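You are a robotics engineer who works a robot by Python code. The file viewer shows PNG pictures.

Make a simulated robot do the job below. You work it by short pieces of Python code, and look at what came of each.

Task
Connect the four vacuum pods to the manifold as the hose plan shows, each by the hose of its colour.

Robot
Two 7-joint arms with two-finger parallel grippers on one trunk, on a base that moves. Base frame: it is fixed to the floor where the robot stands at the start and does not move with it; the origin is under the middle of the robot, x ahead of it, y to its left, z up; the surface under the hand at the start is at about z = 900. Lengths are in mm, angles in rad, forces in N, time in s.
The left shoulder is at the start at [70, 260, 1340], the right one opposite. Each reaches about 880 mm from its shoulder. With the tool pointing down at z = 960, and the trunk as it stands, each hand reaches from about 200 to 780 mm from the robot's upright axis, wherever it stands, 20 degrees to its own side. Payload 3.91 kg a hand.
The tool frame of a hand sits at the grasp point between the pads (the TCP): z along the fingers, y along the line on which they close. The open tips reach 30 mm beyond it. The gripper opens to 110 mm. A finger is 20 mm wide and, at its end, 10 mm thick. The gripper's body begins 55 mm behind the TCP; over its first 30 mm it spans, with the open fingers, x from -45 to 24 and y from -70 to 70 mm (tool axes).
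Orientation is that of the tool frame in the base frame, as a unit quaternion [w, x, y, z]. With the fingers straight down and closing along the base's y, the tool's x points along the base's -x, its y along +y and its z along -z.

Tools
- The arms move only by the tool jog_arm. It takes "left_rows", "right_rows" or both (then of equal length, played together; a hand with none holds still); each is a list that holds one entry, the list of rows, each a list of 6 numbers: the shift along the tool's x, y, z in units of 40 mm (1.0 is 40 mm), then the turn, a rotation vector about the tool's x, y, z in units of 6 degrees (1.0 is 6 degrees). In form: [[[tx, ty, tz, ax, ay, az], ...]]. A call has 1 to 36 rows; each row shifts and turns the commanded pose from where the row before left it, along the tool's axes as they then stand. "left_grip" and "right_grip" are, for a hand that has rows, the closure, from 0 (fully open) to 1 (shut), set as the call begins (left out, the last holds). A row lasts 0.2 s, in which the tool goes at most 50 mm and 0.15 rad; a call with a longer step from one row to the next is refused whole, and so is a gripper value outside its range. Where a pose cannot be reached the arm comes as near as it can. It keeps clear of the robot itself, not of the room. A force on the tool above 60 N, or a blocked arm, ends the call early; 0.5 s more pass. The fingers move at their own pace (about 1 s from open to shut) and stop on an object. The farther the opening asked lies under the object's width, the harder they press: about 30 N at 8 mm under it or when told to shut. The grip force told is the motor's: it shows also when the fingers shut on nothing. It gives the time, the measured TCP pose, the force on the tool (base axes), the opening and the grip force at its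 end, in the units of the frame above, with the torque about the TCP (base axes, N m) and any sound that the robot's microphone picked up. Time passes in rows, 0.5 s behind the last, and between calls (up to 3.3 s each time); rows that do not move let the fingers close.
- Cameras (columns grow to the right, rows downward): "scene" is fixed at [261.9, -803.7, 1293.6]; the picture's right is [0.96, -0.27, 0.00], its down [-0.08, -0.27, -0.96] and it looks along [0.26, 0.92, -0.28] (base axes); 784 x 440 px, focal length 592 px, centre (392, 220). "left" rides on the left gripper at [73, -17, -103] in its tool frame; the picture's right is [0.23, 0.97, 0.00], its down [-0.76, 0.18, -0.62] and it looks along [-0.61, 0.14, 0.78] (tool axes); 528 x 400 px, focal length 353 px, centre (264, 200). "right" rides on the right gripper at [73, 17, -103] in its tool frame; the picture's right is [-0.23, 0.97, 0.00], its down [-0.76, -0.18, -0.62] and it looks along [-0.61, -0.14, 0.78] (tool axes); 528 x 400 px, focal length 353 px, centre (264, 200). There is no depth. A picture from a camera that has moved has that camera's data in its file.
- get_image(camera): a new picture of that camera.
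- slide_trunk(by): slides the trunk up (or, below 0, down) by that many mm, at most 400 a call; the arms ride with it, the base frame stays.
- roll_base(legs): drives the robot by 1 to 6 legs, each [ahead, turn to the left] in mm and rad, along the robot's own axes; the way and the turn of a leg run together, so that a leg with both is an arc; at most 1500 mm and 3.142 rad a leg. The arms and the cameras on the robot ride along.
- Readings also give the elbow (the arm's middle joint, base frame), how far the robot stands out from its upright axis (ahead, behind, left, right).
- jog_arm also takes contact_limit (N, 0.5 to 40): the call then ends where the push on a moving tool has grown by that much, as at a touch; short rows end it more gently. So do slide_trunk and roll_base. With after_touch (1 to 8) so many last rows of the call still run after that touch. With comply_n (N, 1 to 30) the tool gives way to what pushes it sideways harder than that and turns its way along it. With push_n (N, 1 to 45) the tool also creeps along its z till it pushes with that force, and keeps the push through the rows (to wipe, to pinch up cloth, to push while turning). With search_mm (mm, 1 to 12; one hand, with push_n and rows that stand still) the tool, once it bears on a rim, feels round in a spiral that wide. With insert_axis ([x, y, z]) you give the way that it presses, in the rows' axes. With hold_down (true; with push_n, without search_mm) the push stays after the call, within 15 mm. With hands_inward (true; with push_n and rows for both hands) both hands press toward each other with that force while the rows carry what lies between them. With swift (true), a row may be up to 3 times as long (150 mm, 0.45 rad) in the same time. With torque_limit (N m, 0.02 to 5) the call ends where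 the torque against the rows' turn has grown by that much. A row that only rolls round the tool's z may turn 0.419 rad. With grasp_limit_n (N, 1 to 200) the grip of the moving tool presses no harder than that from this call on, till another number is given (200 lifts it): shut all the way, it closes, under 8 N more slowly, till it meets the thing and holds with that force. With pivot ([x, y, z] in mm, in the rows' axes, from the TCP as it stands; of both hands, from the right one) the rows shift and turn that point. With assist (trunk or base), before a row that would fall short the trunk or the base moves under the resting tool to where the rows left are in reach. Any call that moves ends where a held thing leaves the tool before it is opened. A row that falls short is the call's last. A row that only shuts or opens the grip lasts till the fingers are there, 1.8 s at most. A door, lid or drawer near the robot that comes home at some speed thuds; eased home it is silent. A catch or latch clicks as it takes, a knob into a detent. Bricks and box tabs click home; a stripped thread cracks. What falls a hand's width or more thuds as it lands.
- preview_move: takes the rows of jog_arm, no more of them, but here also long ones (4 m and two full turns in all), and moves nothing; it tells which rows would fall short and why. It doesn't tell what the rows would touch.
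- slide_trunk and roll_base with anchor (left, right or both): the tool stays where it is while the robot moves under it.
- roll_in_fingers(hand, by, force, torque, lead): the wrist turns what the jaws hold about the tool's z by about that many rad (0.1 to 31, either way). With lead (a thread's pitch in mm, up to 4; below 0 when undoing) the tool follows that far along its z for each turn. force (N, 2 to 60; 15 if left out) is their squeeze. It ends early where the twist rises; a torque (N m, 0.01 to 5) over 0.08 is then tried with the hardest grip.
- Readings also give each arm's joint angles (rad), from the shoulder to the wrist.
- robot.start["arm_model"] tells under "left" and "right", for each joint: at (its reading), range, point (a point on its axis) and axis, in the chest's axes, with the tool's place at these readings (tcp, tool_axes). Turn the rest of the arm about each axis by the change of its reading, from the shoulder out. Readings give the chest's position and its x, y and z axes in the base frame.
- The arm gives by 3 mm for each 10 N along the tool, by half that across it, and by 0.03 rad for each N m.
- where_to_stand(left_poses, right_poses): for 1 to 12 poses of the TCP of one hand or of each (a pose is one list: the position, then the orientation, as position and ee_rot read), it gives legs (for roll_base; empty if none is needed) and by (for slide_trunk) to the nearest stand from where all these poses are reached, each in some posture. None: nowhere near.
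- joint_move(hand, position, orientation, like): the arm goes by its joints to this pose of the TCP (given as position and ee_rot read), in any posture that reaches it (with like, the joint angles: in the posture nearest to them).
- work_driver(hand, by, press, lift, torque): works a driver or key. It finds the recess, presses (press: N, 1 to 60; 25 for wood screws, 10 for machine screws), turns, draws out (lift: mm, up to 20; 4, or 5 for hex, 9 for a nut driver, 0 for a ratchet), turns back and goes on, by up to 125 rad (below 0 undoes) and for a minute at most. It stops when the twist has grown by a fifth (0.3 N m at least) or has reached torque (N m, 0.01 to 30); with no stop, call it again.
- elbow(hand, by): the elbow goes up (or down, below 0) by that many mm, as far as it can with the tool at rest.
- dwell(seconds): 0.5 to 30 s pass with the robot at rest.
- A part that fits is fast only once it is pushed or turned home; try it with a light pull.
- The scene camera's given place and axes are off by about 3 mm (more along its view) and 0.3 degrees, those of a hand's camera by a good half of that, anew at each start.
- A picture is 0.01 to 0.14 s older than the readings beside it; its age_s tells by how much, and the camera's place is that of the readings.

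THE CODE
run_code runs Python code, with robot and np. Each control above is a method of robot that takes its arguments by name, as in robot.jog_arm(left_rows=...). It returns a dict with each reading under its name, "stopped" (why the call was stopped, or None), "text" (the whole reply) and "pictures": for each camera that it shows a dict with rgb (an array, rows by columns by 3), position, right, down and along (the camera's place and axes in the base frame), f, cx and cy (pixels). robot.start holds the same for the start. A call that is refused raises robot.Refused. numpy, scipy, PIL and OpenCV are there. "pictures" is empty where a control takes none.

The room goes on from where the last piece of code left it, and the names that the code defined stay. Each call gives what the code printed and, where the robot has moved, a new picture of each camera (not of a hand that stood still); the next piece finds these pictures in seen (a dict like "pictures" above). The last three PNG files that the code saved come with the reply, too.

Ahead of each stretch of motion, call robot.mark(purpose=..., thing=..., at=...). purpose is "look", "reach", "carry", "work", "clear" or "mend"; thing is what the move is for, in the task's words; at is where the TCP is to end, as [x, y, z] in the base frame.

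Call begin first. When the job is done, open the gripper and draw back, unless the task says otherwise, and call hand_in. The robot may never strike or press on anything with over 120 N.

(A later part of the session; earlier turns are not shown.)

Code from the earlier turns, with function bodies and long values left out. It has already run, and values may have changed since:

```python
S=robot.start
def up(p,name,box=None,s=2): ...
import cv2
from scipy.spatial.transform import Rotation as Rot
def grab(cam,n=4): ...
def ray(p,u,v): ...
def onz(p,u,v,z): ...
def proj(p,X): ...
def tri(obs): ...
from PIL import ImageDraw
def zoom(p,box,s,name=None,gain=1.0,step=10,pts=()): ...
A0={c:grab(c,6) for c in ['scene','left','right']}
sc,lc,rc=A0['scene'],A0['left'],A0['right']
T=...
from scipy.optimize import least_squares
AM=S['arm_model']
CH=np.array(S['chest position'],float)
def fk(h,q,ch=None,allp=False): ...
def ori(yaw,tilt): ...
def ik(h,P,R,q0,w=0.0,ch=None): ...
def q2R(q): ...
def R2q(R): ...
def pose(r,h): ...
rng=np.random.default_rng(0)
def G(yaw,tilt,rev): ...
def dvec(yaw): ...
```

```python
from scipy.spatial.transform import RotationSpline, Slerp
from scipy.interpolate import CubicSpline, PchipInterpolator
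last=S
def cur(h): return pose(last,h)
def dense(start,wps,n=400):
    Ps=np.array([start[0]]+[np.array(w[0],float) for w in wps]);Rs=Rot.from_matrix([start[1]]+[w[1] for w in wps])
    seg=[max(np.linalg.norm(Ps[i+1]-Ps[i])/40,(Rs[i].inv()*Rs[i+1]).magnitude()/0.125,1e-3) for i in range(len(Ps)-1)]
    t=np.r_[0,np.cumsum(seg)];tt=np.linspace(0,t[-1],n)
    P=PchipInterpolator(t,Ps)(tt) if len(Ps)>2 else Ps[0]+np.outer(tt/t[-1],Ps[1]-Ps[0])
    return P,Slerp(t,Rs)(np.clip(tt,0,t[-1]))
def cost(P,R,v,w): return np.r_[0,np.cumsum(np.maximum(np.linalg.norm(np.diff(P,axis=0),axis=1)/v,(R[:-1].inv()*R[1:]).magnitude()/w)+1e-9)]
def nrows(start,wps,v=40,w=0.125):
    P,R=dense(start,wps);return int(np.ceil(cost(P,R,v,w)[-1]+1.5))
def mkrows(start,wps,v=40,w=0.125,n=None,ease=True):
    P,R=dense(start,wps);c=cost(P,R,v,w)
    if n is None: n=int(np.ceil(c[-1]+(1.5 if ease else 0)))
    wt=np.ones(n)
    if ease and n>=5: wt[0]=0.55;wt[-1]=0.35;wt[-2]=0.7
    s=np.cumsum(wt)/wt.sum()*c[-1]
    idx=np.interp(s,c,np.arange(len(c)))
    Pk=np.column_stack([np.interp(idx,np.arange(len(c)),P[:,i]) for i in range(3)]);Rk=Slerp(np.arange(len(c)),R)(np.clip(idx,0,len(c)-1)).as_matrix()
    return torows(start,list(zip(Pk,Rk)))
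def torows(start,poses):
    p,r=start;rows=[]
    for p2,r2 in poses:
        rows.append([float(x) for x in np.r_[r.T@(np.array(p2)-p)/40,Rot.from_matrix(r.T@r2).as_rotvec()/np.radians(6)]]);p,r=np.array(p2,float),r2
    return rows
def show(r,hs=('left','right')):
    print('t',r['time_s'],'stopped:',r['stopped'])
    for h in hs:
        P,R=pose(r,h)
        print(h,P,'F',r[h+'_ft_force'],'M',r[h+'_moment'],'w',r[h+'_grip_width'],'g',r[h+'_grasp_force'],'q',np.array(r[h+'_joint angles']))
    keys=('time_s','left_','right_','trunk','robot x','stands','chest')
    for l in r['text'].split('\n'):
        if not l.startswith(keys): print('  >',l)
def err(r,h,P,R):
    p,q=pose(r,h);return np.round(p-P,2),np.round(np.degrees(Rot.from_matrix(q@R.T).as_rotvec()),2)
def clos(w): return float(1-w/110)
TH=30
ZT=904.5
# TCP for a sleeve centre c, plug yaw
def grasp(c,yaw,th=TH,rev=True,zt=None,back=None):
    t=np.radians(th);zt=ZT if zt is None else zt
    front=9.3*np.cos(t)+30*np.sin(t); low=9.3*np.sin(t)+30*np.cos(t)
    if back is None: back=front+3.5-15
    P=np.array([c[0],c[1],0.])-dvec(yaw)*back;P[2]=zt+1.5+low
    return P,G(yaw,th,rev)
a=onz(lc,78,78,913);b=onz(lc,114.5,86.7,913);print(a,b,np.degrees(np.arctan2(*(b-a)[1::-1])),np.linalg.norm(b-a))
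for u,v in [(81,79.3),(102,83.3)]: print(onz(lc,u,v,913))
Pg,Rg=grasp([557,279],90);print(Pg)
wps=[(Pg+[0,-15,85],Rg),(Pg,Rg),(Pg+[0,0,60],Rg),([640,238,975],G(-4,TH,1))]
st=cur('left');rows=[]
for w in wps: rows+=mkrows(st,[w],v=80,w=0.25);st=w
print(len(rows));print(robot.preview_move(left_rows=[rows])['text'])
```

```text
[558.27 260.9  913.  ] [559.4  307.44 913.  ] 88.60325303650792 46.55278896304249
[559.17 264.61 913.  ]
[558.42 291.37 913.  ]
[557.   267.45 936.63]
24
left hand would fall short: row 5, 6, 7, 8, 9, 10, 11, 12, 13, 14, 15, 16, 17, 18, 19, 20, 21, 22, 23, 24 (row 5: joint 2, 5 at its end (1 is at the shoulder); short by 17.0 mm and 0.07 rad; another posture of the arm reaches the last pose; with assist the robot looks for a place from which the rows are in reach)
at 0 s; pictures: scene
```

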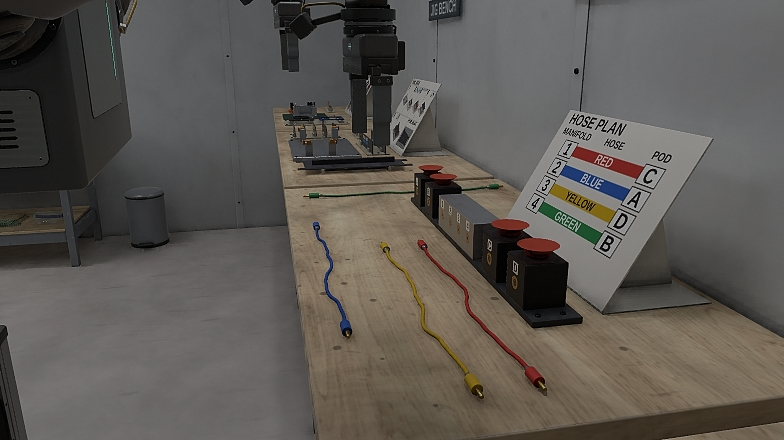

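```python
q0=np.array(S['left_joint angles'])
for dz in (90,130):
    Pp=Pg+[0,-15,dz]
    q1,e=ik('left',Pp,Rg,np.array([1.75,0.1,-2.5,1.4,-1.2,0.04,1.24]));print(q1,e)
    for s in np.linspace(0,1,11):
        p,r,pts=fk('left',q0+(q1-q0)*s,allp=True);print('  ',p,r[:,2],pts[3])
# feasibility of each pose in the present shoulder branch
rg=np.array(AM['left']['range'])
for P,R,name in [(Pg,Rg,'yL'),(Pg+[0,0,90],Rg,'yLup'),([665,236,975],G(-4,30,1),'3'),([692,571,975],G(-4,30,1),'A')]:
    best=min((ik('left',np.array(P,float),R,np.clip(q0+rng.normal(0,.3,7)+[0,0,0,0,0,0,-1.5],rg[:,0],rg[:,1])) for i in range(6)),key=lambda s:s[1]+100*(s[0][1]<1.57));print(name,best)
```

```text
[ 1.78  0.1  -2.34  1.47 -1.36  0.15  1.28] 6.290870717351114e-13
   [ 414.95  477.79 1275.5 ] [ 0.  0. -1.] [ 173.83  527.62 1587.44]
   [ 377.03  545.63 1233.19] [ 0.06 -0.13 -0.99] [ 116.26  584.35 1530.59]
   [ 348.95  566.48 1159.65] [ 0.08 -0.29 -0.95] [  85.96  621.9  1452.11]
   [ 341.81  539.71 1076.65] [ 0.05 -0.44 -0.89] [  89.41  638.02 1366.49]
   [ 353.08  475.8  1005.35] [-0.03 -0.56 -0.83] [ 126.02  632.16 1289.57]
   [372.4  393.41 957.19] [-0.16 -0.61 -0.78] [ 188.44  605.45 1235.05]
   [391.27 314.13 931.97] [-0.3  -0.56 -0.77] [ 264.46  560.45 1211.78]
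   [410.24 256.25 923.66] [-0.4  -0.39 -0.83] [ 339.79  500.74 1222.27]
   [438.87 229.56 929.93] [-0.4  -0.13 -0.91] [ 401.05  430.45 1262.8 ]
   [487.69 232.44 958.69] [-0.26  0.19 -0.95] [ 438.11  353.78 1324.67]
   [ 557.    252.45 1026.63] [ 0.    0.5  -0.87] [ 445.56  274.66 1396.22]
[ 1.89  0.09 -2.38  1.54 -1.34  0.24  1.3 ] 6.788220223477421e-13
   [ 414.95  477.79 1275.5 ] [ 0.  0. -1.] [ 173.83  527.62 1587.44]
   [ 375.82  542.95 1234.58] [ 0.06 -0.14 -0.99] [ 114.13  584.64 1530.6 ]
   [ 349.16  559.69 1162.94] [ 0.08 -0.31 -0.95] [  83.57  622.23 1451.36]
   [ 345.44  528.47 1083.66] [ 0.06 -0.47 -0.88] [  88.9   638.12 1365.51]
   [ 360.41  460.82 1018.15] [-0.02 -0.6  -0.8 ] [ 128.96  631.78 1290.13]
   [382.02 376.17 976.77] [-0.15 -0.65 -0.75] [ 195.19  604.44 1239.68]
   [401.1  296.5  957.63] [-0.3  -0.59 -0.75] [ 273.88  558.74 1222.97]
   [418.75 240.26 953.57] [-0.4  -0.41 -0.82] [ 349.44  498.38 1241.73]
   [445.45 217.17 962.56] [-0.39 -0.14 -0.91] [ 407.72  427.57 1290.83]
   [491.89 225.47 994.12] [-0.25  0.18 -0.95] [ 438.6   350.54 1359.94]
   [ 557.    252.45 1066.63] [ 0.    0.5  -0.87] [ 437.41  271.23 1435.97]
yL (array([-1.15,  2.57,  0.57,  1.95, -0.74, -0.12,  1.17]), np.float64(148.76251653864682))
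yLup (array([-1.15,  2.57,  0.8 ,  1.93, -1.05, -0.05,  1.22]), np.float64(108.34188941084079))
3 (array([-1.15,  2.57,  0.49,  1.82, -0.25, -0.24, -0.59]), np.float64(103.80667431817591))
A (array([-1.15,  2.47,  0.  ,  1.35,  0.06,  0.09, -0.72]), np.float64(75.7606510320561))
at 0 s; pictures: none, as the robot has not moved
```

```python
Pp=Pg+[0,-15,130]
robot.mark(purpose='reach',thing='yellow hose, left plug',at=[float(x) for x in Pg])
try:
    last=robot.joint_move(hand='left',position=[float(x) for x in Pp],orientation=R2q(Rg),like=[1.89,0.09,-2.38,1.54,-1.34,0.24,1.3])
    show(last);print(err(last,'left',Pp,Rg))
except robot.Refused as e: print('refused',e)
```

```text
t 5.3 stopped: None
left [ 557.   254.5 1067.3] F [0.3, -0.2, 0.2] M [-0.02, 0.0, -0.02] w 110.0 g 0.0 q [ 1.9   0.08 -2.41  1.54 -1.3   0.25  1.31]
right [ 453.7  -42.3 1205.5] F [-0.4, 0.3, -0.5] M [0.02, -0.02, 0.0] w 110.3 g 0.0 q [ 2.03  0.13 -1.74  1.85 -1.33  0.41 -2.98]
(array([0.  , 2.05, 0.67]), array([-0.26, -0.1 ,  0.06]))
at 5 s; pictures: scene, left
```

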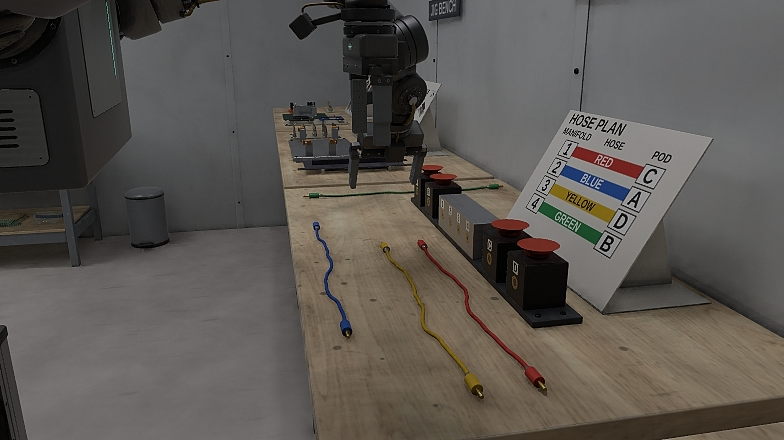

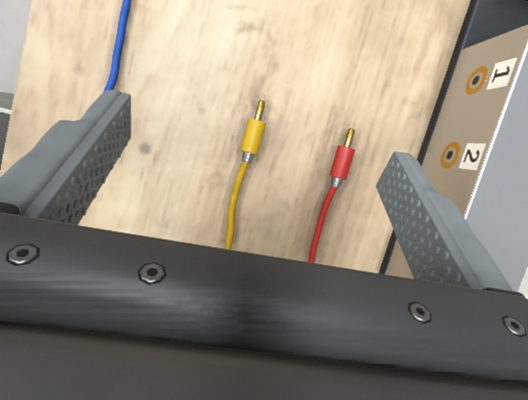

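```python
L1=grab('left',5);print({k:v for k,v in L1.items() if k!='rgb'})
S1=grab('scene',5)
zoom(L1,(225,85,375,205),9,'a.png')
zoom(L1,(410,30,528,200),7,'b.png')
zoom(lc,(50,0,290,110),6,'c.png')
```

```text
{'position': array([ 541.1,  264.9, 1191. ]), 'right': array([0.97, 0.2 , 0.11]), 'down': array([ 0.18, -0.97,  0.16]), 'along': array([ 0.14, -0.14, -0.98]), 'f': 353.0, 'cx': 264.0, 'cy': 200.0, 'age_s': 0.037}
at 5 s; pictures: a.png, b.png, c.png
```

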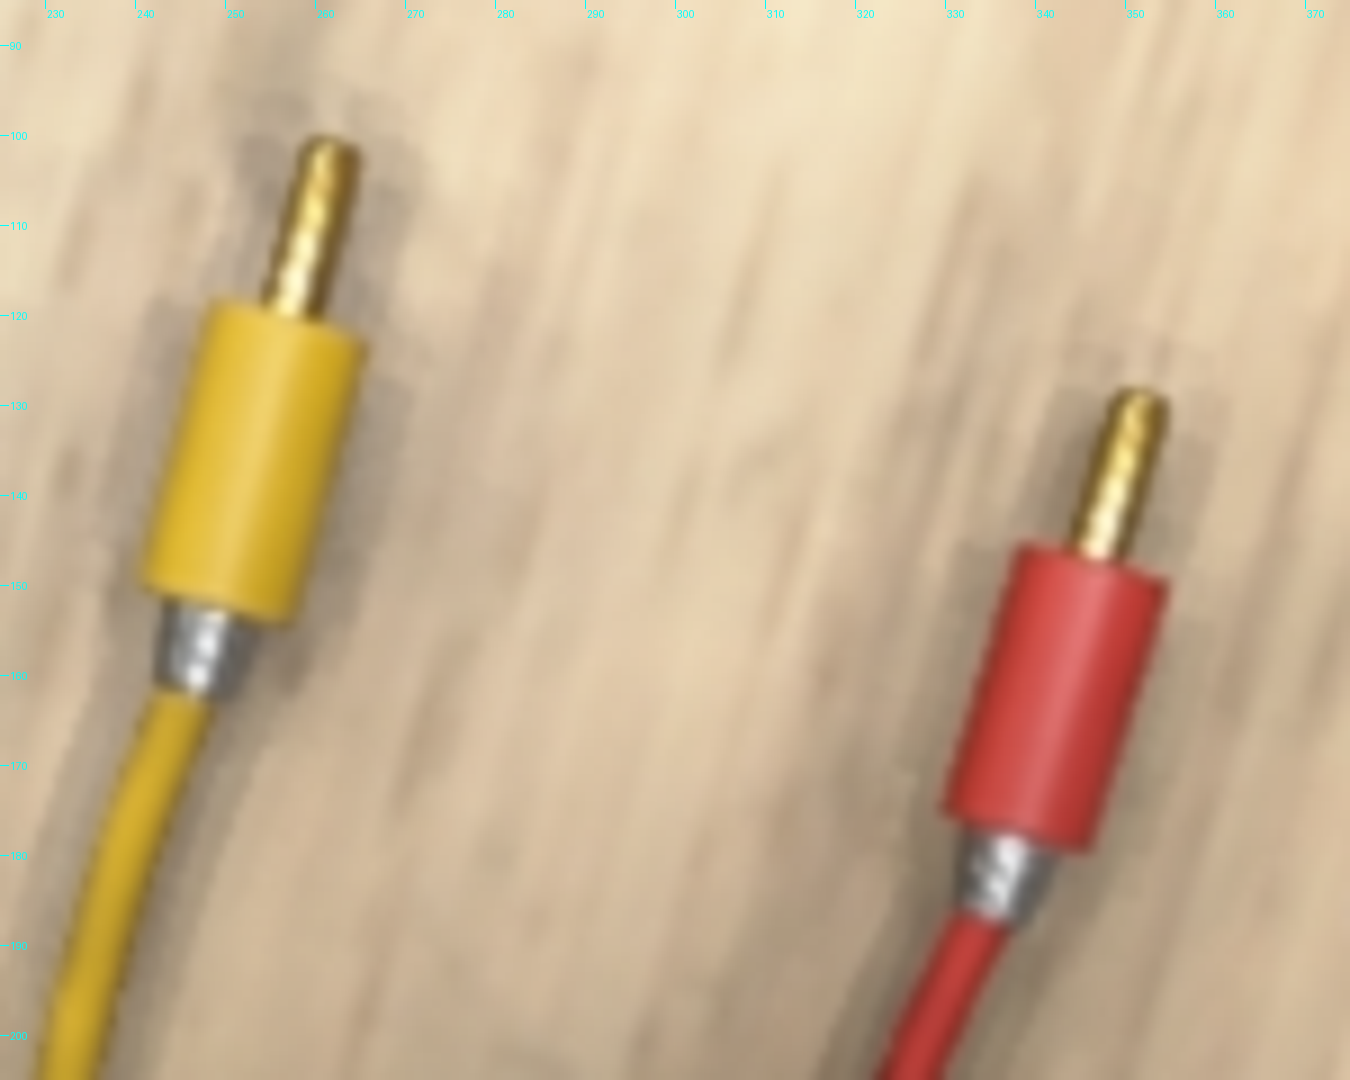

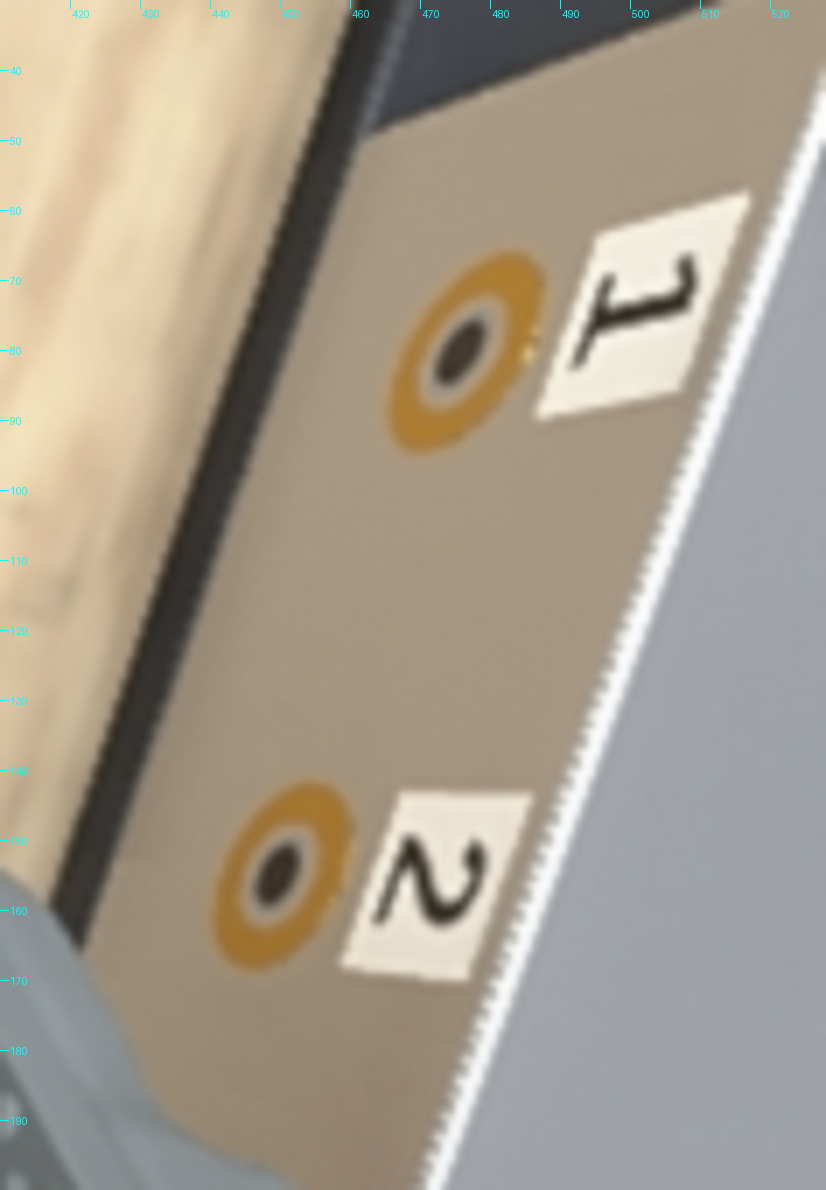

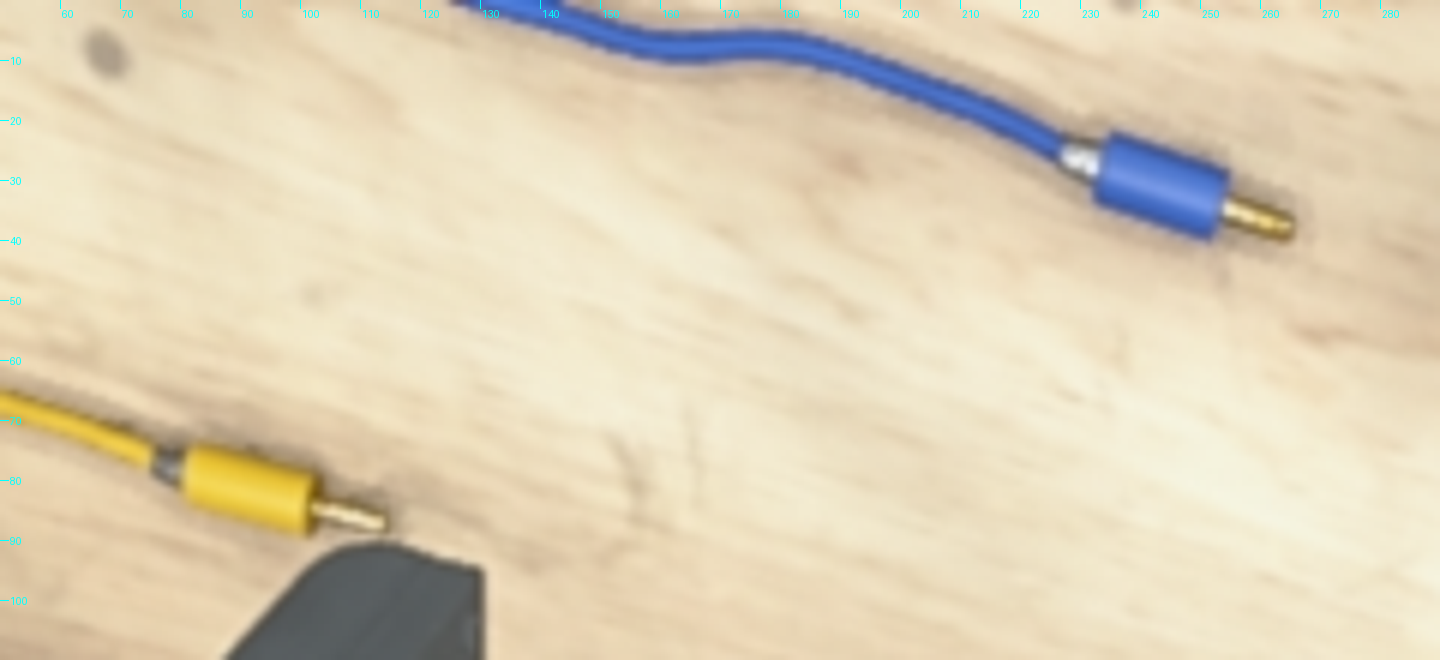

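```python
def camR(p): 
    M=np.column_stack([p['right'],p['down'],p['along']]);U,_,Vt=np.linalg.svd(M);return U@Vt
for r,h,p in [(S,'left',lc),(last,'left',L1),(S,'right',rc),(last,'right',grab('right',1))]:
    P,R=pose(r,h);print(h,R.T@(p['position']-P),np.round((R.T@camR(p)).T.ravel()*1000))
def ring(p,u,v,rad):
    x0,y0=int(u-rad),int(v-rad);a=p['rgb'][max(y0,0):int(v+rad)+1,max(x0,0):int(u+rad)+1].astype(np.float32);x0=max(x0,0);y0=max(y0,0)
    s=8;a=cv2.resize(a,None,fx=s,fy=s,interpolation=cv2.INTER_CUBIC)
    g=a[...,0]-a[...,2]
    lo=np.percentile(g,40);hi=np.percentile(g,97);m=(g>(lo+hi)/2).astype(np.uint8)
    cs,_=cv2.findContours(m,cv2.RETR_EXTERNAL,cv2.CHAIN_APPROX_NONE)
    cs=[c for c in cs if len(c)>30];c0=np.array([(u-x0)*s,(v-y0)*s])
    c=min(cs,key=lambda c:np.linalg.norm(c[:,0].mean(0)-c0))
    M=cv2.moments(cv2.convexHull(c));return (x0+(M['m10']/M['m00']+.5)/s,y0+(M['m01']/M['m00']+.5)/s)
def knot(p,u,v,rad):
    x0,y0=max(int(u-rad),0),max(int(v-rad),0);g=p['rgb'][y0:int(v+rad)+1,x0:int(u+rad)+1].sum(2)
    w=np.clip(np.percentile(g,50)-g,0,None);w=np.clip(w-0.35*w.max(),0,0.3*w.max())
    yy,xx=np.mgrid[:g.shape[0],:g.shape[1]];return (x0+.5+(w*xx).sum()/w.sum(),y0+.5+(w*yy).sum()/w.sum())
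V={'sc':('scene',sc),'l0':('left',lc),'r0':('right',rc),'l1':('left',L1)}
OB=[]
def add(view,name,uv,sig=0.4): OB.append((view,name,float(uv[0]),float(uv[1]),sig))
for n,uv in {'A':(417.2,191),'B':(428.4,202),'1':(442.6,215),'2':(450,221.7),'3':(458.2,229.3),'4':(467.5,237.6),'C':(489.3,258.5),'D':(514.7,282.3)}.items(): add('sc',n,uv,0.4)
for vw,n,u,v,rad in [('l0','A',275,225.3,8),('l0','B',210.7,210,8),('l0','1',137,192.7,8),('r0','D',299,203,10),('r0','C',384.3,193.3,10),('l1','1',476.5,80.3,17),('l1','2',450.5,155,16)]:
    uv=ring(V[vw][1],u,v,rad);print(vw,n,np.array(uv));add(vw,n,uv)
for vw,n,u,v,rad in [('sc','k1',494.5,298.3,6),('r0','k1',328,171.3,7),('sc','k2',373,300.2,6),('r0','k2',355,12.7,8),('sc','k3',382.3,358.7,4),('r0','k3',173.7,21,5),('sc','k4',435.6,405.5,4),('r0','k4',86.7,75,5),('sc','k5',347.6,259.3,4),('l0','k5',67.5,9,6),('l1','k5',145,148,9)]:
    uv=knot(V[vw][1],u,v,rad);print(vw,n,np.array(uv));add(vw,n,uv)
add('l1','yc',(253.2,136.6));add('l0','yc',(91.5,81.5));add('l1','yt',(261.8,100.3));add('l0','yt',(114.6,87));add('sc','yc',(385,246.8),0.7)
add('l1','rc',(342.3,162.3));add('sc','rc',(422.3,244.3),0.7)
PN=['A','B','1','2','3','4','C','D']
def corr(kind,p,c):
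    R=camR(p);pos=np.array(p['position'])+R@c[:3];R=R@Rot.from_rotvec(c[3:]).as_matrix()
    q=dict(p);q.update(position=pos,right=R[:,0],down=R[:,1],along=R[:,2]);return q
CAL={}
def bundle(verbose=True):
    global CAL,PORT,PT,ZT,RYAW
    names=sorted({o[1] for o in OB}-set(PN));vs=[k for k in V if V[k][0]!='scene']
    init=[]
    for n in names:
        o=[(V[a][1],u,v) for a,b,u,v,s in OB if b==n]; init.append(tri(o)[0] if len(o)>1 else onz(*o[0],905))
    x0=np.r_[np.zeros(18),[696,262,950,np.radians(-4.2),905,0],[308,200,86,29,-29,-86,-200,-308],np.ravel(init),np.zeros(6*len(vs))]
    def unpack(x):
        cal=dict(zip(['scene','left','right'],x[:18].reshape(3,6)));cx,cy,cz,ya,zt,dx=x[18:24];s=x[24:32]
        n=np.array([np.cos(ya),np.sin(ya),0]);t=np.array([-n[1],n[0],0])
        pts={k:np.array([cx,cy,cz])+t*s[i]+(n*dx if k in 'ABCD' else 0) for i,k in enumerate(PN)}
        pts.update(zip(names,x[32:32+3*len(names)].reshape(-1,3)))
        return cal,pts,zt,s,dict(zip(vs,x[32+3*len(names):].reshape(-1,6)))
    def f(x):
        cal,pts,zt,s,pv=unpack(x);cams={k:corr(v[0],v[1],cal[v[0]]+(pv[k] if k in pv else 0)) for k,v in V.items()}
        r=[(proj(cams[a],pts[b])-[u,v])/sg for a,b,u,v,sg in OB]
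        r+=[cal['scene']/[3,3,5,.005,.005,.005],cal['left']/[1.7,1.7,2.5,.003,.003,.003],cal['right']/[1.7,1.7,2.5,.003,.003,.003]]
        r+=[pv[k]/[.4,.4,.4,.001,.001,.001] for k in vs]
        r+=[[(pts[k][2]-zt)/0.1] for k in names if k[0]=='k']+[[(pts[k][2]-zt-7)/0.4] for k in names if k[0] in 'yrgb']
        r+=[np.diff(s[2:6],2)/0.05,[(s[2]+s[5])/0.01,(s[0]+s[7])/1.5,(s[1]+s[6])/1.5,x[23]/1.0]]
        return np.concatenate(r)
    sol=least_squares(f,x0,x_scale='jac');CAL,PT,ZT,s,pv=unpack(sol.x);RYAW=np.degrees(sol.x[21]);PORT={k:PT[k] for k in PN}
    if verbose:
        sd=np.sqrt(np.diag(np.linalg.inv(sol.jac.T@sol.jac)))
        print('cost',sol.cost,'ZT',ZT,'yaw',RYAW,'dx',sol.x[23],'sd',sd[18:24]);print('s',s)
        for k,c in CAL.items(): print(k,c[:3],np.degrees(c[3:]))
        for k,v in PT.items(): print(k,v,end='; ')
        print();print([(o[0],o[1],np.round(sol.fun[2*i:2*i+2]*o[4],1).tolist()) for i,o in enumerate(OB) if np.abs(sol.fun[2*i:2*i+2]).max()>1.3])
bundle()
def C(kind,p): return corr(kind,p,CAL[kind])
c1=C('left',L1)
for n,pts in dict(y=[(261.8,100.3),(257,120.3),(249.2,152.8),(248.3,118),(266,122.8)],r=[(352,128),(346.6,147.2),(337.9,177.8)]).items(): print(n,[onz(c1,u,v,ZT+7) for u,v in pts])
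```

```text
left [  73.2  -17.5 -100.4] [ 228.  974.   -1. -761.  177. -623. -607.  143.  782.]
left [  70.43  -15.68 -102.26] [ 226.  974.   -0. -762.  177. -623. -607.  141.  782.]
right [  70.79   19.32 -103.87] [-227.  974.    3. -763. -175. -622. -605. -144.  783.]
right [  70.59   20.91 -103.76] [-227.  974.    3. -763. -176. -623. -606. -144.  782.]
l0 A [275.07 225.4 ]
l0 B [210.66 210.33]
l0 1 [137.37 193.09]
r0 D [299.28 203.34]
r0 C [384.21 193.69]
l1 1 [476.66  80.34]
l1 2 [450.46 155.05]
sc k1 [498.12 294.98]
r0 k1 [328.09 171.89]
sc k2 [373.17 300.25]
r0 k2 [355.15  13.17]
sc k3 [382.45 358.98]
r0 k3 [173.96  21.11]
sc k4 [435.75 405.48]
r0 k4 [86.89 75.08]
sc k5 [347.5 259.5]
l0 k5 [67.8   9.08]
l1 k5 [144.76 148.4 ]
cost 44.11725983312146 ZT 901.5732028368957 yaw -4.459886394543894 dx 0.4723688996550711 sd [1.53 0.97 2.02 0.   2.06 0.46]
s [ 308.39  198.74   83.38   27.79  -27.79  -83.38 -198.29 -308.41]
scene [ 3.47  1.26 -0.26] [-0.14  0.22  0.81]
left [-2.14 -0.43 -1.38] [ 0.02 -0.07 -0.02]
right [-0.92 -0.93  0.5 ] [-0.02 -0.08 -0.06]
A [727.59 568.6  944.4 ]; B [719.06 459.28 944.4 ]; 1 [709.62 344.31 944.4 ]; 2 [705.3  288.89 944.4 ]; 3 [700.97 233.47 944.4 ]; 4 [696.65 178.05 944.4 ]; C [688.19  63.45 944.4 ]; D [679.62 -46.33 944.4 ]; k1 [671.97  -0.76 901.6 ]; k2 [477.87  49.32 901.56]; k3 [ 442.34 -136.49  901.56]; k4 [ 472.51 -255.58  901.57]; k5 [478.99 247.74 901.57]; rc [637.28 267.84 908.6 ]; yc [560.87 273.36 908.81]; yt [562.07 302.41 908.48]; 
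[('sc', 'D', [0.8, -0.4]), ('r0', 'D', [0.1, -0.6]), ('r0', 'C', [-0.2, -0.8]), ('sc', 'k1', [-1.4, 1.8]), ('r0', 'k1', [0.4, 1.6])]
y [array([562.27, 302.21, 908.57]), array([561.57, 286.45, 908.57]), array([560.41, 260.32, 908.57]), array([554.51, 286.77, 908.57]), array([568.94, 286.02, 908.57])]
r [array([638.87, 296.39, 908.57]), array([638.08, 280.44, 908.57]), array([636.74, 254.53, 908.57])]
at 5 s; pictures: none, as the robot has not moved
```

```python
OB[:]=[o if not(o[0]=='sc' and o[1]=='k1') else ('sc','k1',494.7,298.4,0.4) for o in OB]
import inspect
LOG=[('left',S,lc),('right',S,rc),('left',last,L1),('right',last,grab('right',1))]
print(last['text'])
for h,r,p in LOG:
    P,R=pose(r,h);Pf,Rf=fk(h,r[h+'_joint angles'],ch=np.array(r['chest position']));print(h,P,Pf-P,np.degrees(Rot.from_matrix(Rf@R.T).as_rotvec()),r['chest position'])
bundle()
c1=C('left',L1)
for n,pts in dict(y=[(261.8,100.3),(257,120.3),(249.2,152.8),(248.3,118),(266,122.8)],r=[(352,128),(346.6,147.2),(337.9,177.8)]).items(): print(n,[onz(c1,u,v,ZT+7) for u,v in pts])
```

```text
time_s: 5.3
left_position: [557.0, 254.5, 1067.3]
left_ee_rot: [-0.181, 0.683, 0.684, 0.182]
left_ft_force: [0.3, -0.2, 0.2]
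left_moment: [-0.02, 0.0, -0.02]
left_grip_width: 110.0
left_grasp_force: 0.0
left_joint angles: [1.899, 0.077, -2.409, 1.543, -1.3, 0.25, 1.309]
left_elbow: [436.0, 266.7, 1439.4]
right_position: [453.7, -42.3, 1205.5]
right_ee_rot: [0.001, 0.0, 1.0, 0.002]
right_ft_force: [-0.4, 0.3, -0.5]
right_moment: [0.02, -0.02, 0.0]
right_grip_width: 110.3
right_grasp_force: 0.0
right_joint angles: [2.032, 0.129, -1.742, 1.854, -1.333, 0.407, -2.978]
right_elbow: [409.4, -279.4, 1503.3]
trunk travel left (down, up): [-850.0, 90.0]
robot x, y, heading: [2.2, 0.4, 0.006]
stands out: [627.0, 284.0, 341.0, 341.0]
chest position: [0.7, 0.2, 1340.1]
chest axes: [[1.0, 0.0, -0.0002], [0.0, 1.0, -0.0005], [0.0002, 0.0005, 1.0]]
left [ 415.4  479.2 1277.6] [-0.45 -1.41 -2.1 ] [ 0.07 -0.02 -0.13] [0.7, -0.1, 1338.8]
right [ 453.5  -42.8 1205.7] [ 1.79 -0.17 -0.88] [-0.21  0.03  0.06] [0.7, -0.1, 1338.8]
left [ 557.   254.5 1067.3] [ 0.39 -1.15 -1.09] [ 0.02  0.01 -0.04] [0.7, 0.2, 1340.1]
right [ 453.7  -42.3 1205.5] [ 1.97 -0.33 -0.14] [-0.18  0.05  0.01] [0.7, 0.2, 1340.1]
cost 9.684014104094143 ZT 901.7843678547385 yaw -4.489069866790093 dx 0.05411447435535629 sd [1.52 0.97 2.02 0.   2.06 0.46]
s [ 308.33  198.92   83.28   27.76  -27.76  -83.28 -198.99 -308.39]
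scene [ 1.37  1.34 -0.36] [-0.1   0.29  0.27]
left [-2.04 -0.37 -2.33] [-0.03 -0.07 -0.02]
right [-1.07 -0.68  2.18] [ 0.05 -0.06 -0.12]
A [726.68 568.43 946.28]; B [718.12 459.37 946.28]; 1 [709.01 344.08 946.28]; 2 [704.67 288.73 946.28]; 3 [700.32 233.38 946.28]; 4 [695.98 178.04 946.28]; C [686.97  62.67 946.28]; D [678.41 -46.39 946.28]; k1 [668.58  -1.17 901.78]; k2 [478.07  48.76 901.78]; k3 [ 442.91 -136.46  901.78]; k4 [ 473.26 -255.05  901.79]; k5 [478.91 247.56 901.77]; rc [637.54 267.8  908.9 ]; yc [560.95 273.26 909.08]; yt [562.16 302.37 908.73]; 
[('l0', 'yc', [0.5, 0.0])]
y [array([562.34, 302.2 , 908.78]), array([561.64, 286.4 , 908.78]), array([560.48, 260.21, 908.78]), array([554.57, 286.72, 908.78]), array([569.04, 285.97, 908.78])]
r [array([639.14, 296.37, 908.78]), array([638.36, 280.38, 908.78]), array([637.02, 254.4 , 908.78])]
at 5 s; pictures: none, as the robot has not moved
```

```python
def grasp(c,yaw,th=TH,rev=True,zt=None,gap=1.3):
    t=np.radians(th);zt=ZT if zt is None else zt
    front=9.3*np.cos(t)+30*np.sin(t); low=9.3*np.sin(t)+30*np.cos(t)
    back=max(front+3.5-13,0)
    P=np.array([c[0],c[1],0.])-dvec(yaw)*back;P[2]=zt+gap+low
    return P,G(yaw,th,rev)
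CMD={}
def jog(h,wps,grip=None,v=40,w=0.125,n=None,ease=True,start=None,quiet=False,**kw):
    global last
    st=start if start is not None else cur(h)
    rows=mkrows(st,wps,v,w,n,ease)
    a={h+'_rows':[rows]}
    if grip is not None: a[h+'_grip']=grip
    if not kw.get('contact_limit'):
        pv=robot.preview_move(**{h+'_rows':[rows]})['text']
        if 'short' in pv and 'would fall short' in pv: print(pv);raise RuntimeError('preview')
    last=robot.jog_arm(**a,**kw);CMD[h]=(np.array(wps[-1][0],float),wps[-1][1])
    if not quiet: show(last,[h]);print(len(rows),'rows; err',*err(last,h,*CMD[h]))
    return last
Pg,Rg=grasp([561.06,273.3],87.5);print(Pg)
robot.mark(purpose='reach',thing='yellow hose, left plug',at=[float(x) for x in Pg])
jog('left',[(Pg+[0,0,22],Rg)],grip=clos(40),v=25)
L2=grab('left',4);LOG.append(('left',last,L2))
zoom(L2,(150,0,400,270),4,'a.png')
```

```text
[560.47 259.76 933.72]
t 6.9 stopped: None
left [561.7 258.2 953.7] F [0.3, 0.5, -0.8] M [0.03, 0.0, 0.0] w 40.5 g 0.0 q [ 1.66  0.04 -2.46  1.36 -1.23  0.11  1.25]
  > left joints allow a turn about the tool's z of: [4.189, -1.745]
6 rows; err [ 1.23 -1.56 -2.02] [ 0.36  0.35 -0.09]
at 7 s; pictures: scene, left, a.png
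```

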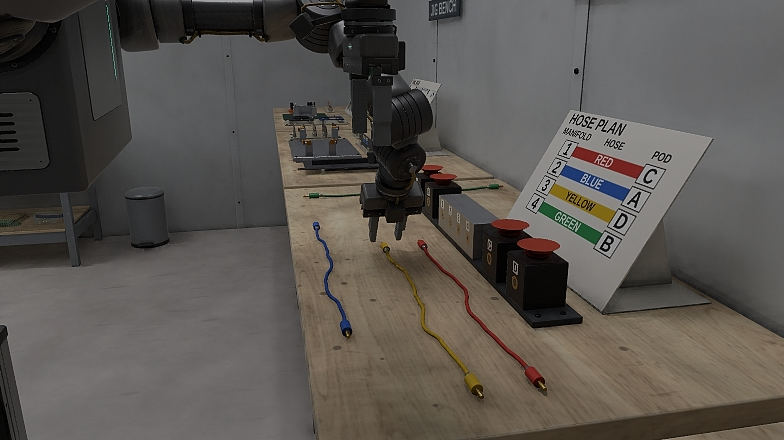

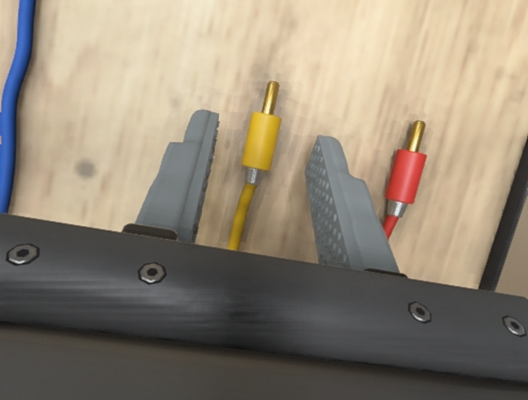

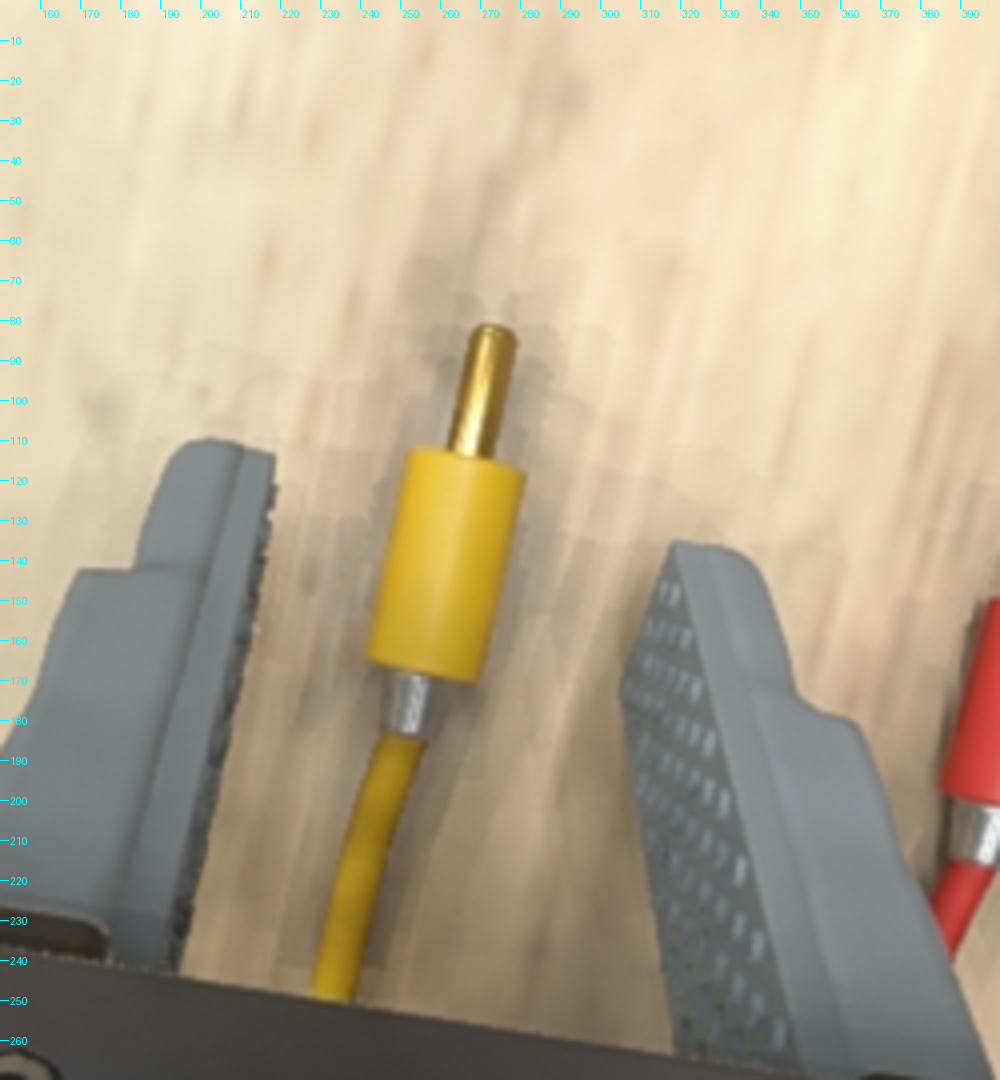

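```python
from scipy.spatial import ConvexHull
from scipy import ndimage as ndi
def chan(a,col):
    r,g,b=a[...,0],a[...,1],a[...,2];s=r+g+b+1e-6
    return {'y':((r+g)/2-b)/s*3,'r':(r-(g+b)/2)/s*3,'b':(b-(g+r)/2)/s*3,'g':(g-(r+b)/2)/s*3}[col]
def projN(p,X):
    d=X-p['position'];z=d@p['along'];return np.column_stack([p['cx']+p['f']*(d@p['right'])/z,p['cy']+p['f']*(d@p['down'])/z])
def cyl(p,c,d,r,a,b,n=48):
    e1=np.cross(d,[0,0,1.]);e1/=np.linalg.norm(e1);e2=np.cross(d,e1);t=np.linspace(0,2*np.pi,n,endpoint=False)
    ci=r*(np.outer(np.cos(t),e1)+np.outer(np.sin(t),e2));uv=projN(p,np.vstack([c+d*a+ci,c+d*b+ci]));return uv[ConvexHull(uv).vertices]
def d3(yaw,pit=0): return dvec(yaw)*np.cos(np.radians(pit))+np.array([0,0,np.sin(np.radians(pit))])
def overlay(p,polys,box,s,name,gain=1,pts=()):
    im=zoom(p,box,s,gain=gain,pts=pts);d=ImageDraw.Draw(im)
    for q in polys:
        q=(np.vstack([q,q[:1]])-box[:2])*s;d.line([tuple(x) for x in q],fill=(255,0,255),width=1)
    im.save(name)
SL,SR,STL,STR=26,7,16,2.7
def plugpolys(p,c,d): return [cyl(p,c,d,SR,-SL/2,SL/2),cyl(p,c,d,STR,SL/2,SL/2+STL)]
V['l2']=('left',L2)
add('l2','yt',(273.8,81.3));add('l2','yc',(261.8,141.6));add('l2','k5',knot(L2,85,169,14))
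add('l2','rc',(406.6,177.2),0.7)
bundle()
c2=C('left',L2);P,R=cur('left');print(R.T@(L2['position']-P),R.T@(c2['position']-P))
print([onz(c2,u,v,ZT+7) for u,v in [(273.8,81.3),(266.4,115.3),(255.6,167.8),(252,112),(281.3,118.2)]])
overlay(c2,plugpolys(c2,PT['yc'],d3(87.5))+plugpolys(c2,PT['rc'],d3(87)),(180,70,440,230),5,'a.png',pts=[proj(c2,P+R@np.array([x,y,30])) for x in(10,-10) for y in (20.2,-20.2)])
```

```text
cost 11.353473976170347 ZT 901.8542014026776 yaw -4.4883548518554255 dx 0.05293393879099998 sd [1.29 0.96 1.9  0.   1.89 0.46]
s [ 308.34  198.96   83.25   27.75  -27.75  -83.25 -199.01 -308.4 ]
scene [ 1.33  1.29 -0.34] [-0.1   0.28  0.28]
left [-1.68 -0.36 -2.37] [-0.01 -0.1  -0.03]
right [-1.09 -0.74  2.11] [ 0.06 -0.06 -0.12]
A [726.5  568.46 946.31]; B [717.94 459.41 946.31]; 1 [708.83 344.07 946.31]; 2 [704.49 288.73 946.31]; 3 [700.15 233.4  946.31]; 4 [695.8  178.07 946.31]; C [686.8   62.66 946.31]; D [678.24 -46.39 946.31]; k1 [668.39  -1.18 901.85]; k2 [477.91  48.74 901.85]; k3 [ 442.76 -136.45  901.85]; k4 [ 473.11 -255.03  901.86]; k5 [478.74 247.59 901.84]; rc [637.35 267.58 908.98]; yc [560.68 273.52 909.18]; yt [562.03 302.38 908.78]; 
[('l0', 'yc', [0.7, 0.0])]
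[  71.83  -17.77 -103.01] [  73.16  -19.8  -104.64]
[array([561.77, 302.33, 908.85]), array([560.71, 286.25, 908.85]), array([559.31, 260.67, 908.85]), array([553.66, 286.65, 908.85]), array([568.05, 286.07, 908.85])]
at 7 s; pictures: a.png
```

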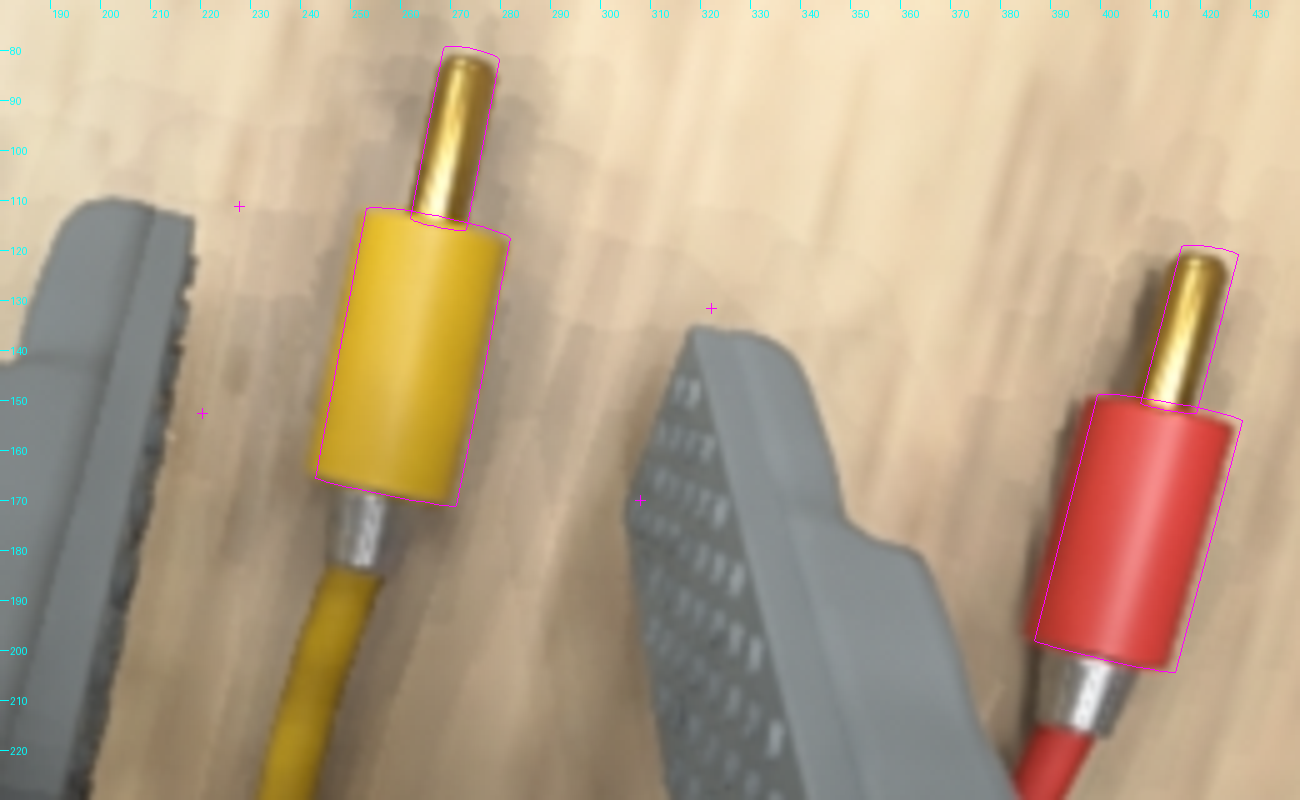

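```python
def orth(M): U,_,Vt=np.linalg.svd(M);return U@Vt
MNT={}
for h,sgn in (('left',-1),('right',1)):
    Rs=[pose(r,h)[1].T@camR(p) for hh,r,p in LOG if hh==h]
    MNT[h]=(np.array([73,17*sgn,-103.]),orth(np.mean(Rs,0)))
def tie(h,r,p):
    P,R=pose(r,h);R=orth(R+2*camR(p)@MNT[h][1].T);q=dict(p);Rc=R@MNT[h][1]
    q.update(position=P+R@MNT[h][0],right=Rc[:,0],down=Rc[:,1],along=Rc[:,2],P=P,R=R,rawpos=p['position']);return q
def look(h,n=4):
    p=grab(h,n);LOG.append((h,last,{k:v for k,v in p.items() if k!='rgb'}));return tie(h,last,p)
V['l0']=('left',tie('left',S,lc));V['r0']=('right',tie('right',S,rc));V['l1']=('left',tie('left',LOG[2][1],L1));V['l2']=('left',tie('left',last,L2))
def toolcam(h,c=None):
    Rc=MNT[h][1];q=dict(position=MNT[h][0],right=Rc[:,0],down=Rc[:,1],along=Rc[:,2],f=353.,cx=264.,cy=200.)
    return corr(h,q,CAL[h] if c is None else c)
FING=[('left',1,55,395.7,152.3),('left',-1,55,377,186),('left',1,-55,130.3,95),('left',-1,-55,130.3,137.3),('left',1,-20.25,218.6,113.3),('left',1,20.25,318,135),('left',-1,20.25,305,172),
('right',1,-55,133,150.5),('right',-1,-55,151.3,185),('right',1,55,404,92.3),('right',-1,55,404,135)]
for h in ('left','right'):
    def f(x):
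        c=toolcam(h,x[:6]);return np.r_[np.ravel([(proj(c,[sx*x[6],y+np.sign(y)*x[7],30])-[u,v])/0.7 for hh,sx,y,u,v in FING if hh==h]),x[:3]/2,x[3:6]/.003,(x[6]-9.5)/.7,x[7]/.7]
    s=least_squares(f,np.r_[np.zeros(6),9.3,0],x_scale='jac');print(h,toolcam(h,s.x[:6])['position'],np.degrees(s.x[3:6]),s.x[6:],s.fun[:-8]*.7)
```

```text
left [  73.01  -17.25 -101.98] [ 0.03 -0.06 -0.05] [9.44 0.63] [-0.43 -0.63 -0.19  0.08 -0.32 -0.2  -0.19 -0.03  0.58  0.62  0.5   0.21  0.01 -0.12]
right [  71.48   16.21 -100.6 ] [ 0.01 -0.02  0.07] [9.3  0.99] [ 0.03 -0.11  0.13 -0.15  0.19  0.08 -0.38  0.15]
at 7 s; pictures: none, as the robot has not moved
```

```python
EXTRA=[]
def bundle(verbose=True):
    global CAL,PORT,PT,ZT,RYAW,PV
    names=sorted({o[1] for o in OB}-set(PN));vs=[k for k in V if V[k][0]!='scene']
    init=[]
    for n in names:
        o=[(V[a][1],u,v) for a,b,u,v,s in OB if b==n]; init.append(tri(o)[0] if len(o)>1 else onz(*o[0],905))
    x0=np.r_[np.zeros(18),[700,262,947,np.radians(-4.4),902,0],[308,200,84,28,-28,-84,-200,-308],[9.4,0.7],np.ravel(init),np.zeros(6*len(vs))]
    def unpack(x):
        cal=dict(zip(['scene','left','right'],x[:18].reshape(3,6)));cx,cy,cz,ya,zt,dx=x[18:24];s=x[24:32]
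        n=np.array([np.cos(ya),np.sin(ya),0]);t=np.array([-n[1],n[0],0])
        pts={k:np.array([cx,cy,cz])+t*s[i]+(n*dx if k in 'ABCD' else 0) for i,k in enumerate(PN)}
        pts.update(zip(names,x[34:34+3*len(names)].reshape(-1,3)))
        return cal,pts,zt,s,dict(zip(vs,x[34+3*len(names):].reshape(-1,6)))
    def f(x):
        cal,pts,zt,s,pv=unpack(x);cams={k:corr(v[0],v[1],cal[v[0]]+(pv[k] if k in pv else 0)) for k,v in V.items()}
        r=[(proj(cams[a],pts[b])-[u,v])/sg for a,b,u,v,sg in OB]
        tc={h:toolcam(h,cal[h]) for h in ('left','right')}
        r+=[(proj(tc[h],[sx*x[32],y+np.sign(y)*x[33],30])-[u,v])/0.8 for h,sx,y,u,v in FING]
        r+=[cal['scene']/[3,3,5,.005,.005,.005],cal['left']/[1.7,1.7,2.5,.003,.003,.003],cal['right']/[1.7,1.7,2.5,.003,.003,.003]]
        r+=[pv[k]/[.5,.5,.5,.001,.001,.001] for k in vs]
        r+=[[(pts[k][2]-zt)/0.1] for k in names if k[0]=='k']+[[(pts[k][2]-zt-7)/0.4] for k in names if k[0] in 'yrgb']
        r+=[np.diff(s[2:6],2)/0.05,[(s[2]+s[5])/0.01,(s[0]+s[7])/1.0,(s[1]+s[6])/1.0,x[23]/0.5,(x[32]-9.5)/.7,x[33]/.8]]
        r+=[np.atleast_1d(e(pts,zt)) for e in EXTRA]
        return np.concatenate(r)
    sol=least_squares(f,x0,x_scale='jac');CAL,PT,ZT,s,PV=unpack(sol.x);RYAW=np.degrees(sol.x[21]);PORT={k:PT[k] for k in PN}
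    if verbose:
        sd=np.sqrt(np.diag(np.linalg.inv(sol.jac.T@sol.jac)))
        print('cost %.1f ZT %.2f yaw %.2f dx %.2f'%(sol.cost,ZT,RYAW,sol.x[23]),'sd',sd[18:24],'s',s)
        for k,c in CAL.items(): print(k,c[:3],np.degrees(c[3:]),toolcam(k)['position'] if k!='scene' else '')
        for k,v in PORT.items(): print(k,v,end='; ')
        print();print([(o[0],o[1],np.round(sol.fun[2*i:2*i+2]*o[4],1).tolist()) for i,o in enumerate(OB) if np.abs(sol.fun[2*i:2*i+2]).max()>1.5])
bundle();print(PT['yc'],PT['rc'],PV['l2'])
c2=C('left',V['l2'][1]);print([onz(c2,u,v,ZT+7) for u,v in [(273.8,81.3),(266.4,115.3),(255.6,167.8),(252,112),(281.3,118.2)]])
```

```text
cost 15.3 ZT 899.28 yaw -4.64 dx -0.09 sd [0.82 0.55 1.21 0.   1.18 0.35] s [ 310.51  200.4    84.09   28.03  -28.03  -84.09 -200.72 -310.74]
scene [ 0.91  3.35 -3.68] [-0.08  0.38  0.34] 
left [-0.38 -0.73  0.28] [-0.02 -0.02  0.02] [  73.3   -17.46 -102.33]
right [-0.62 -0.41  3.4 ] [-0.05  0.06  0.01] [  71.39   15.98 -100.09]
A [730.12 571.85 943.87]; B [721.22 462.11 943.87]; 1 [711.91 346.17 943.87]; 2 [707.37 290.3  943.87]; 3 [702.84 234.42 943.87]; 4 [698.31 178.55 943.87]; C [688.78  62.3  943.87]; D [679.88 -47.36 943.87]; 
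[('l0', 'yc', [0.6, -0.1])]
[562.63 275.13 906.6 ] [639.74 269.1  906.39] [-0.29 -0.29 -0.28  0.   -0.   -0.  ]
[array([564.43, 303.74, 906.28]), array([563.35, 287.59, 906.28]), array([561.93, 261.92, 906.28]), array([556.27, 288.  , 906.28]), array([570.72, 287.41, 906.28])]
at 7 s; pictures: none, as the robot has not moved
```

```python
def line(P0,R0,P1,R1,n):
    sl=Slerp([0,1],Rot.from_matrix([R0,R1]));return [(np.array(P0)+(np.array(P1)-P0)*(i/n),sl(i/n).as_matrix()) for i in range(1,n+1)]
def run(h,poses,grip=None,**kw):
    global last
    a={h+'_rows':[torows(cur(h),poses)]}
    if grip is not None: a[h+'_grip']=grip
    last=robot.jog_arm(**a,**kw);show(last,[h]);return last
Pg,Rg=grasp([562.6,274.9],87.1,gap=0);print(Pg)
P,R=cur('left')
ps=line(P,R,Pg+[0,0,4],Rg,4)+line(Pg+[0,0,4],Rg,Pg+[0,0,-3],Rg,8)
run('left',ps,contact_limit=2.5)
```

```text
[561.91 261.36 929.91]
t 9.6 stopped: stopped in row 11 (left hand): the force on the tool changed by as much as was asked; the commanded pose now lies on the row's line, as far along as the tool got
left [560.4 261.5 930.8] F [0.1, 0.4, 0.7] M [0.01, 0.05, 0.02] w 40.8 g 0.2 q [ 1.58  0.06 -2.43  1.3  -1.24  0.04  1.22]
  > left joints allow a turn about the tool's z of: [4.189, -1.745]
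  > stopped in row 11 (left hand): the force on the tool changed by as much as was asked; the commanded pose now lies on the row's line, as far along as the tool got
at 10 s; pictures: scene, left
```

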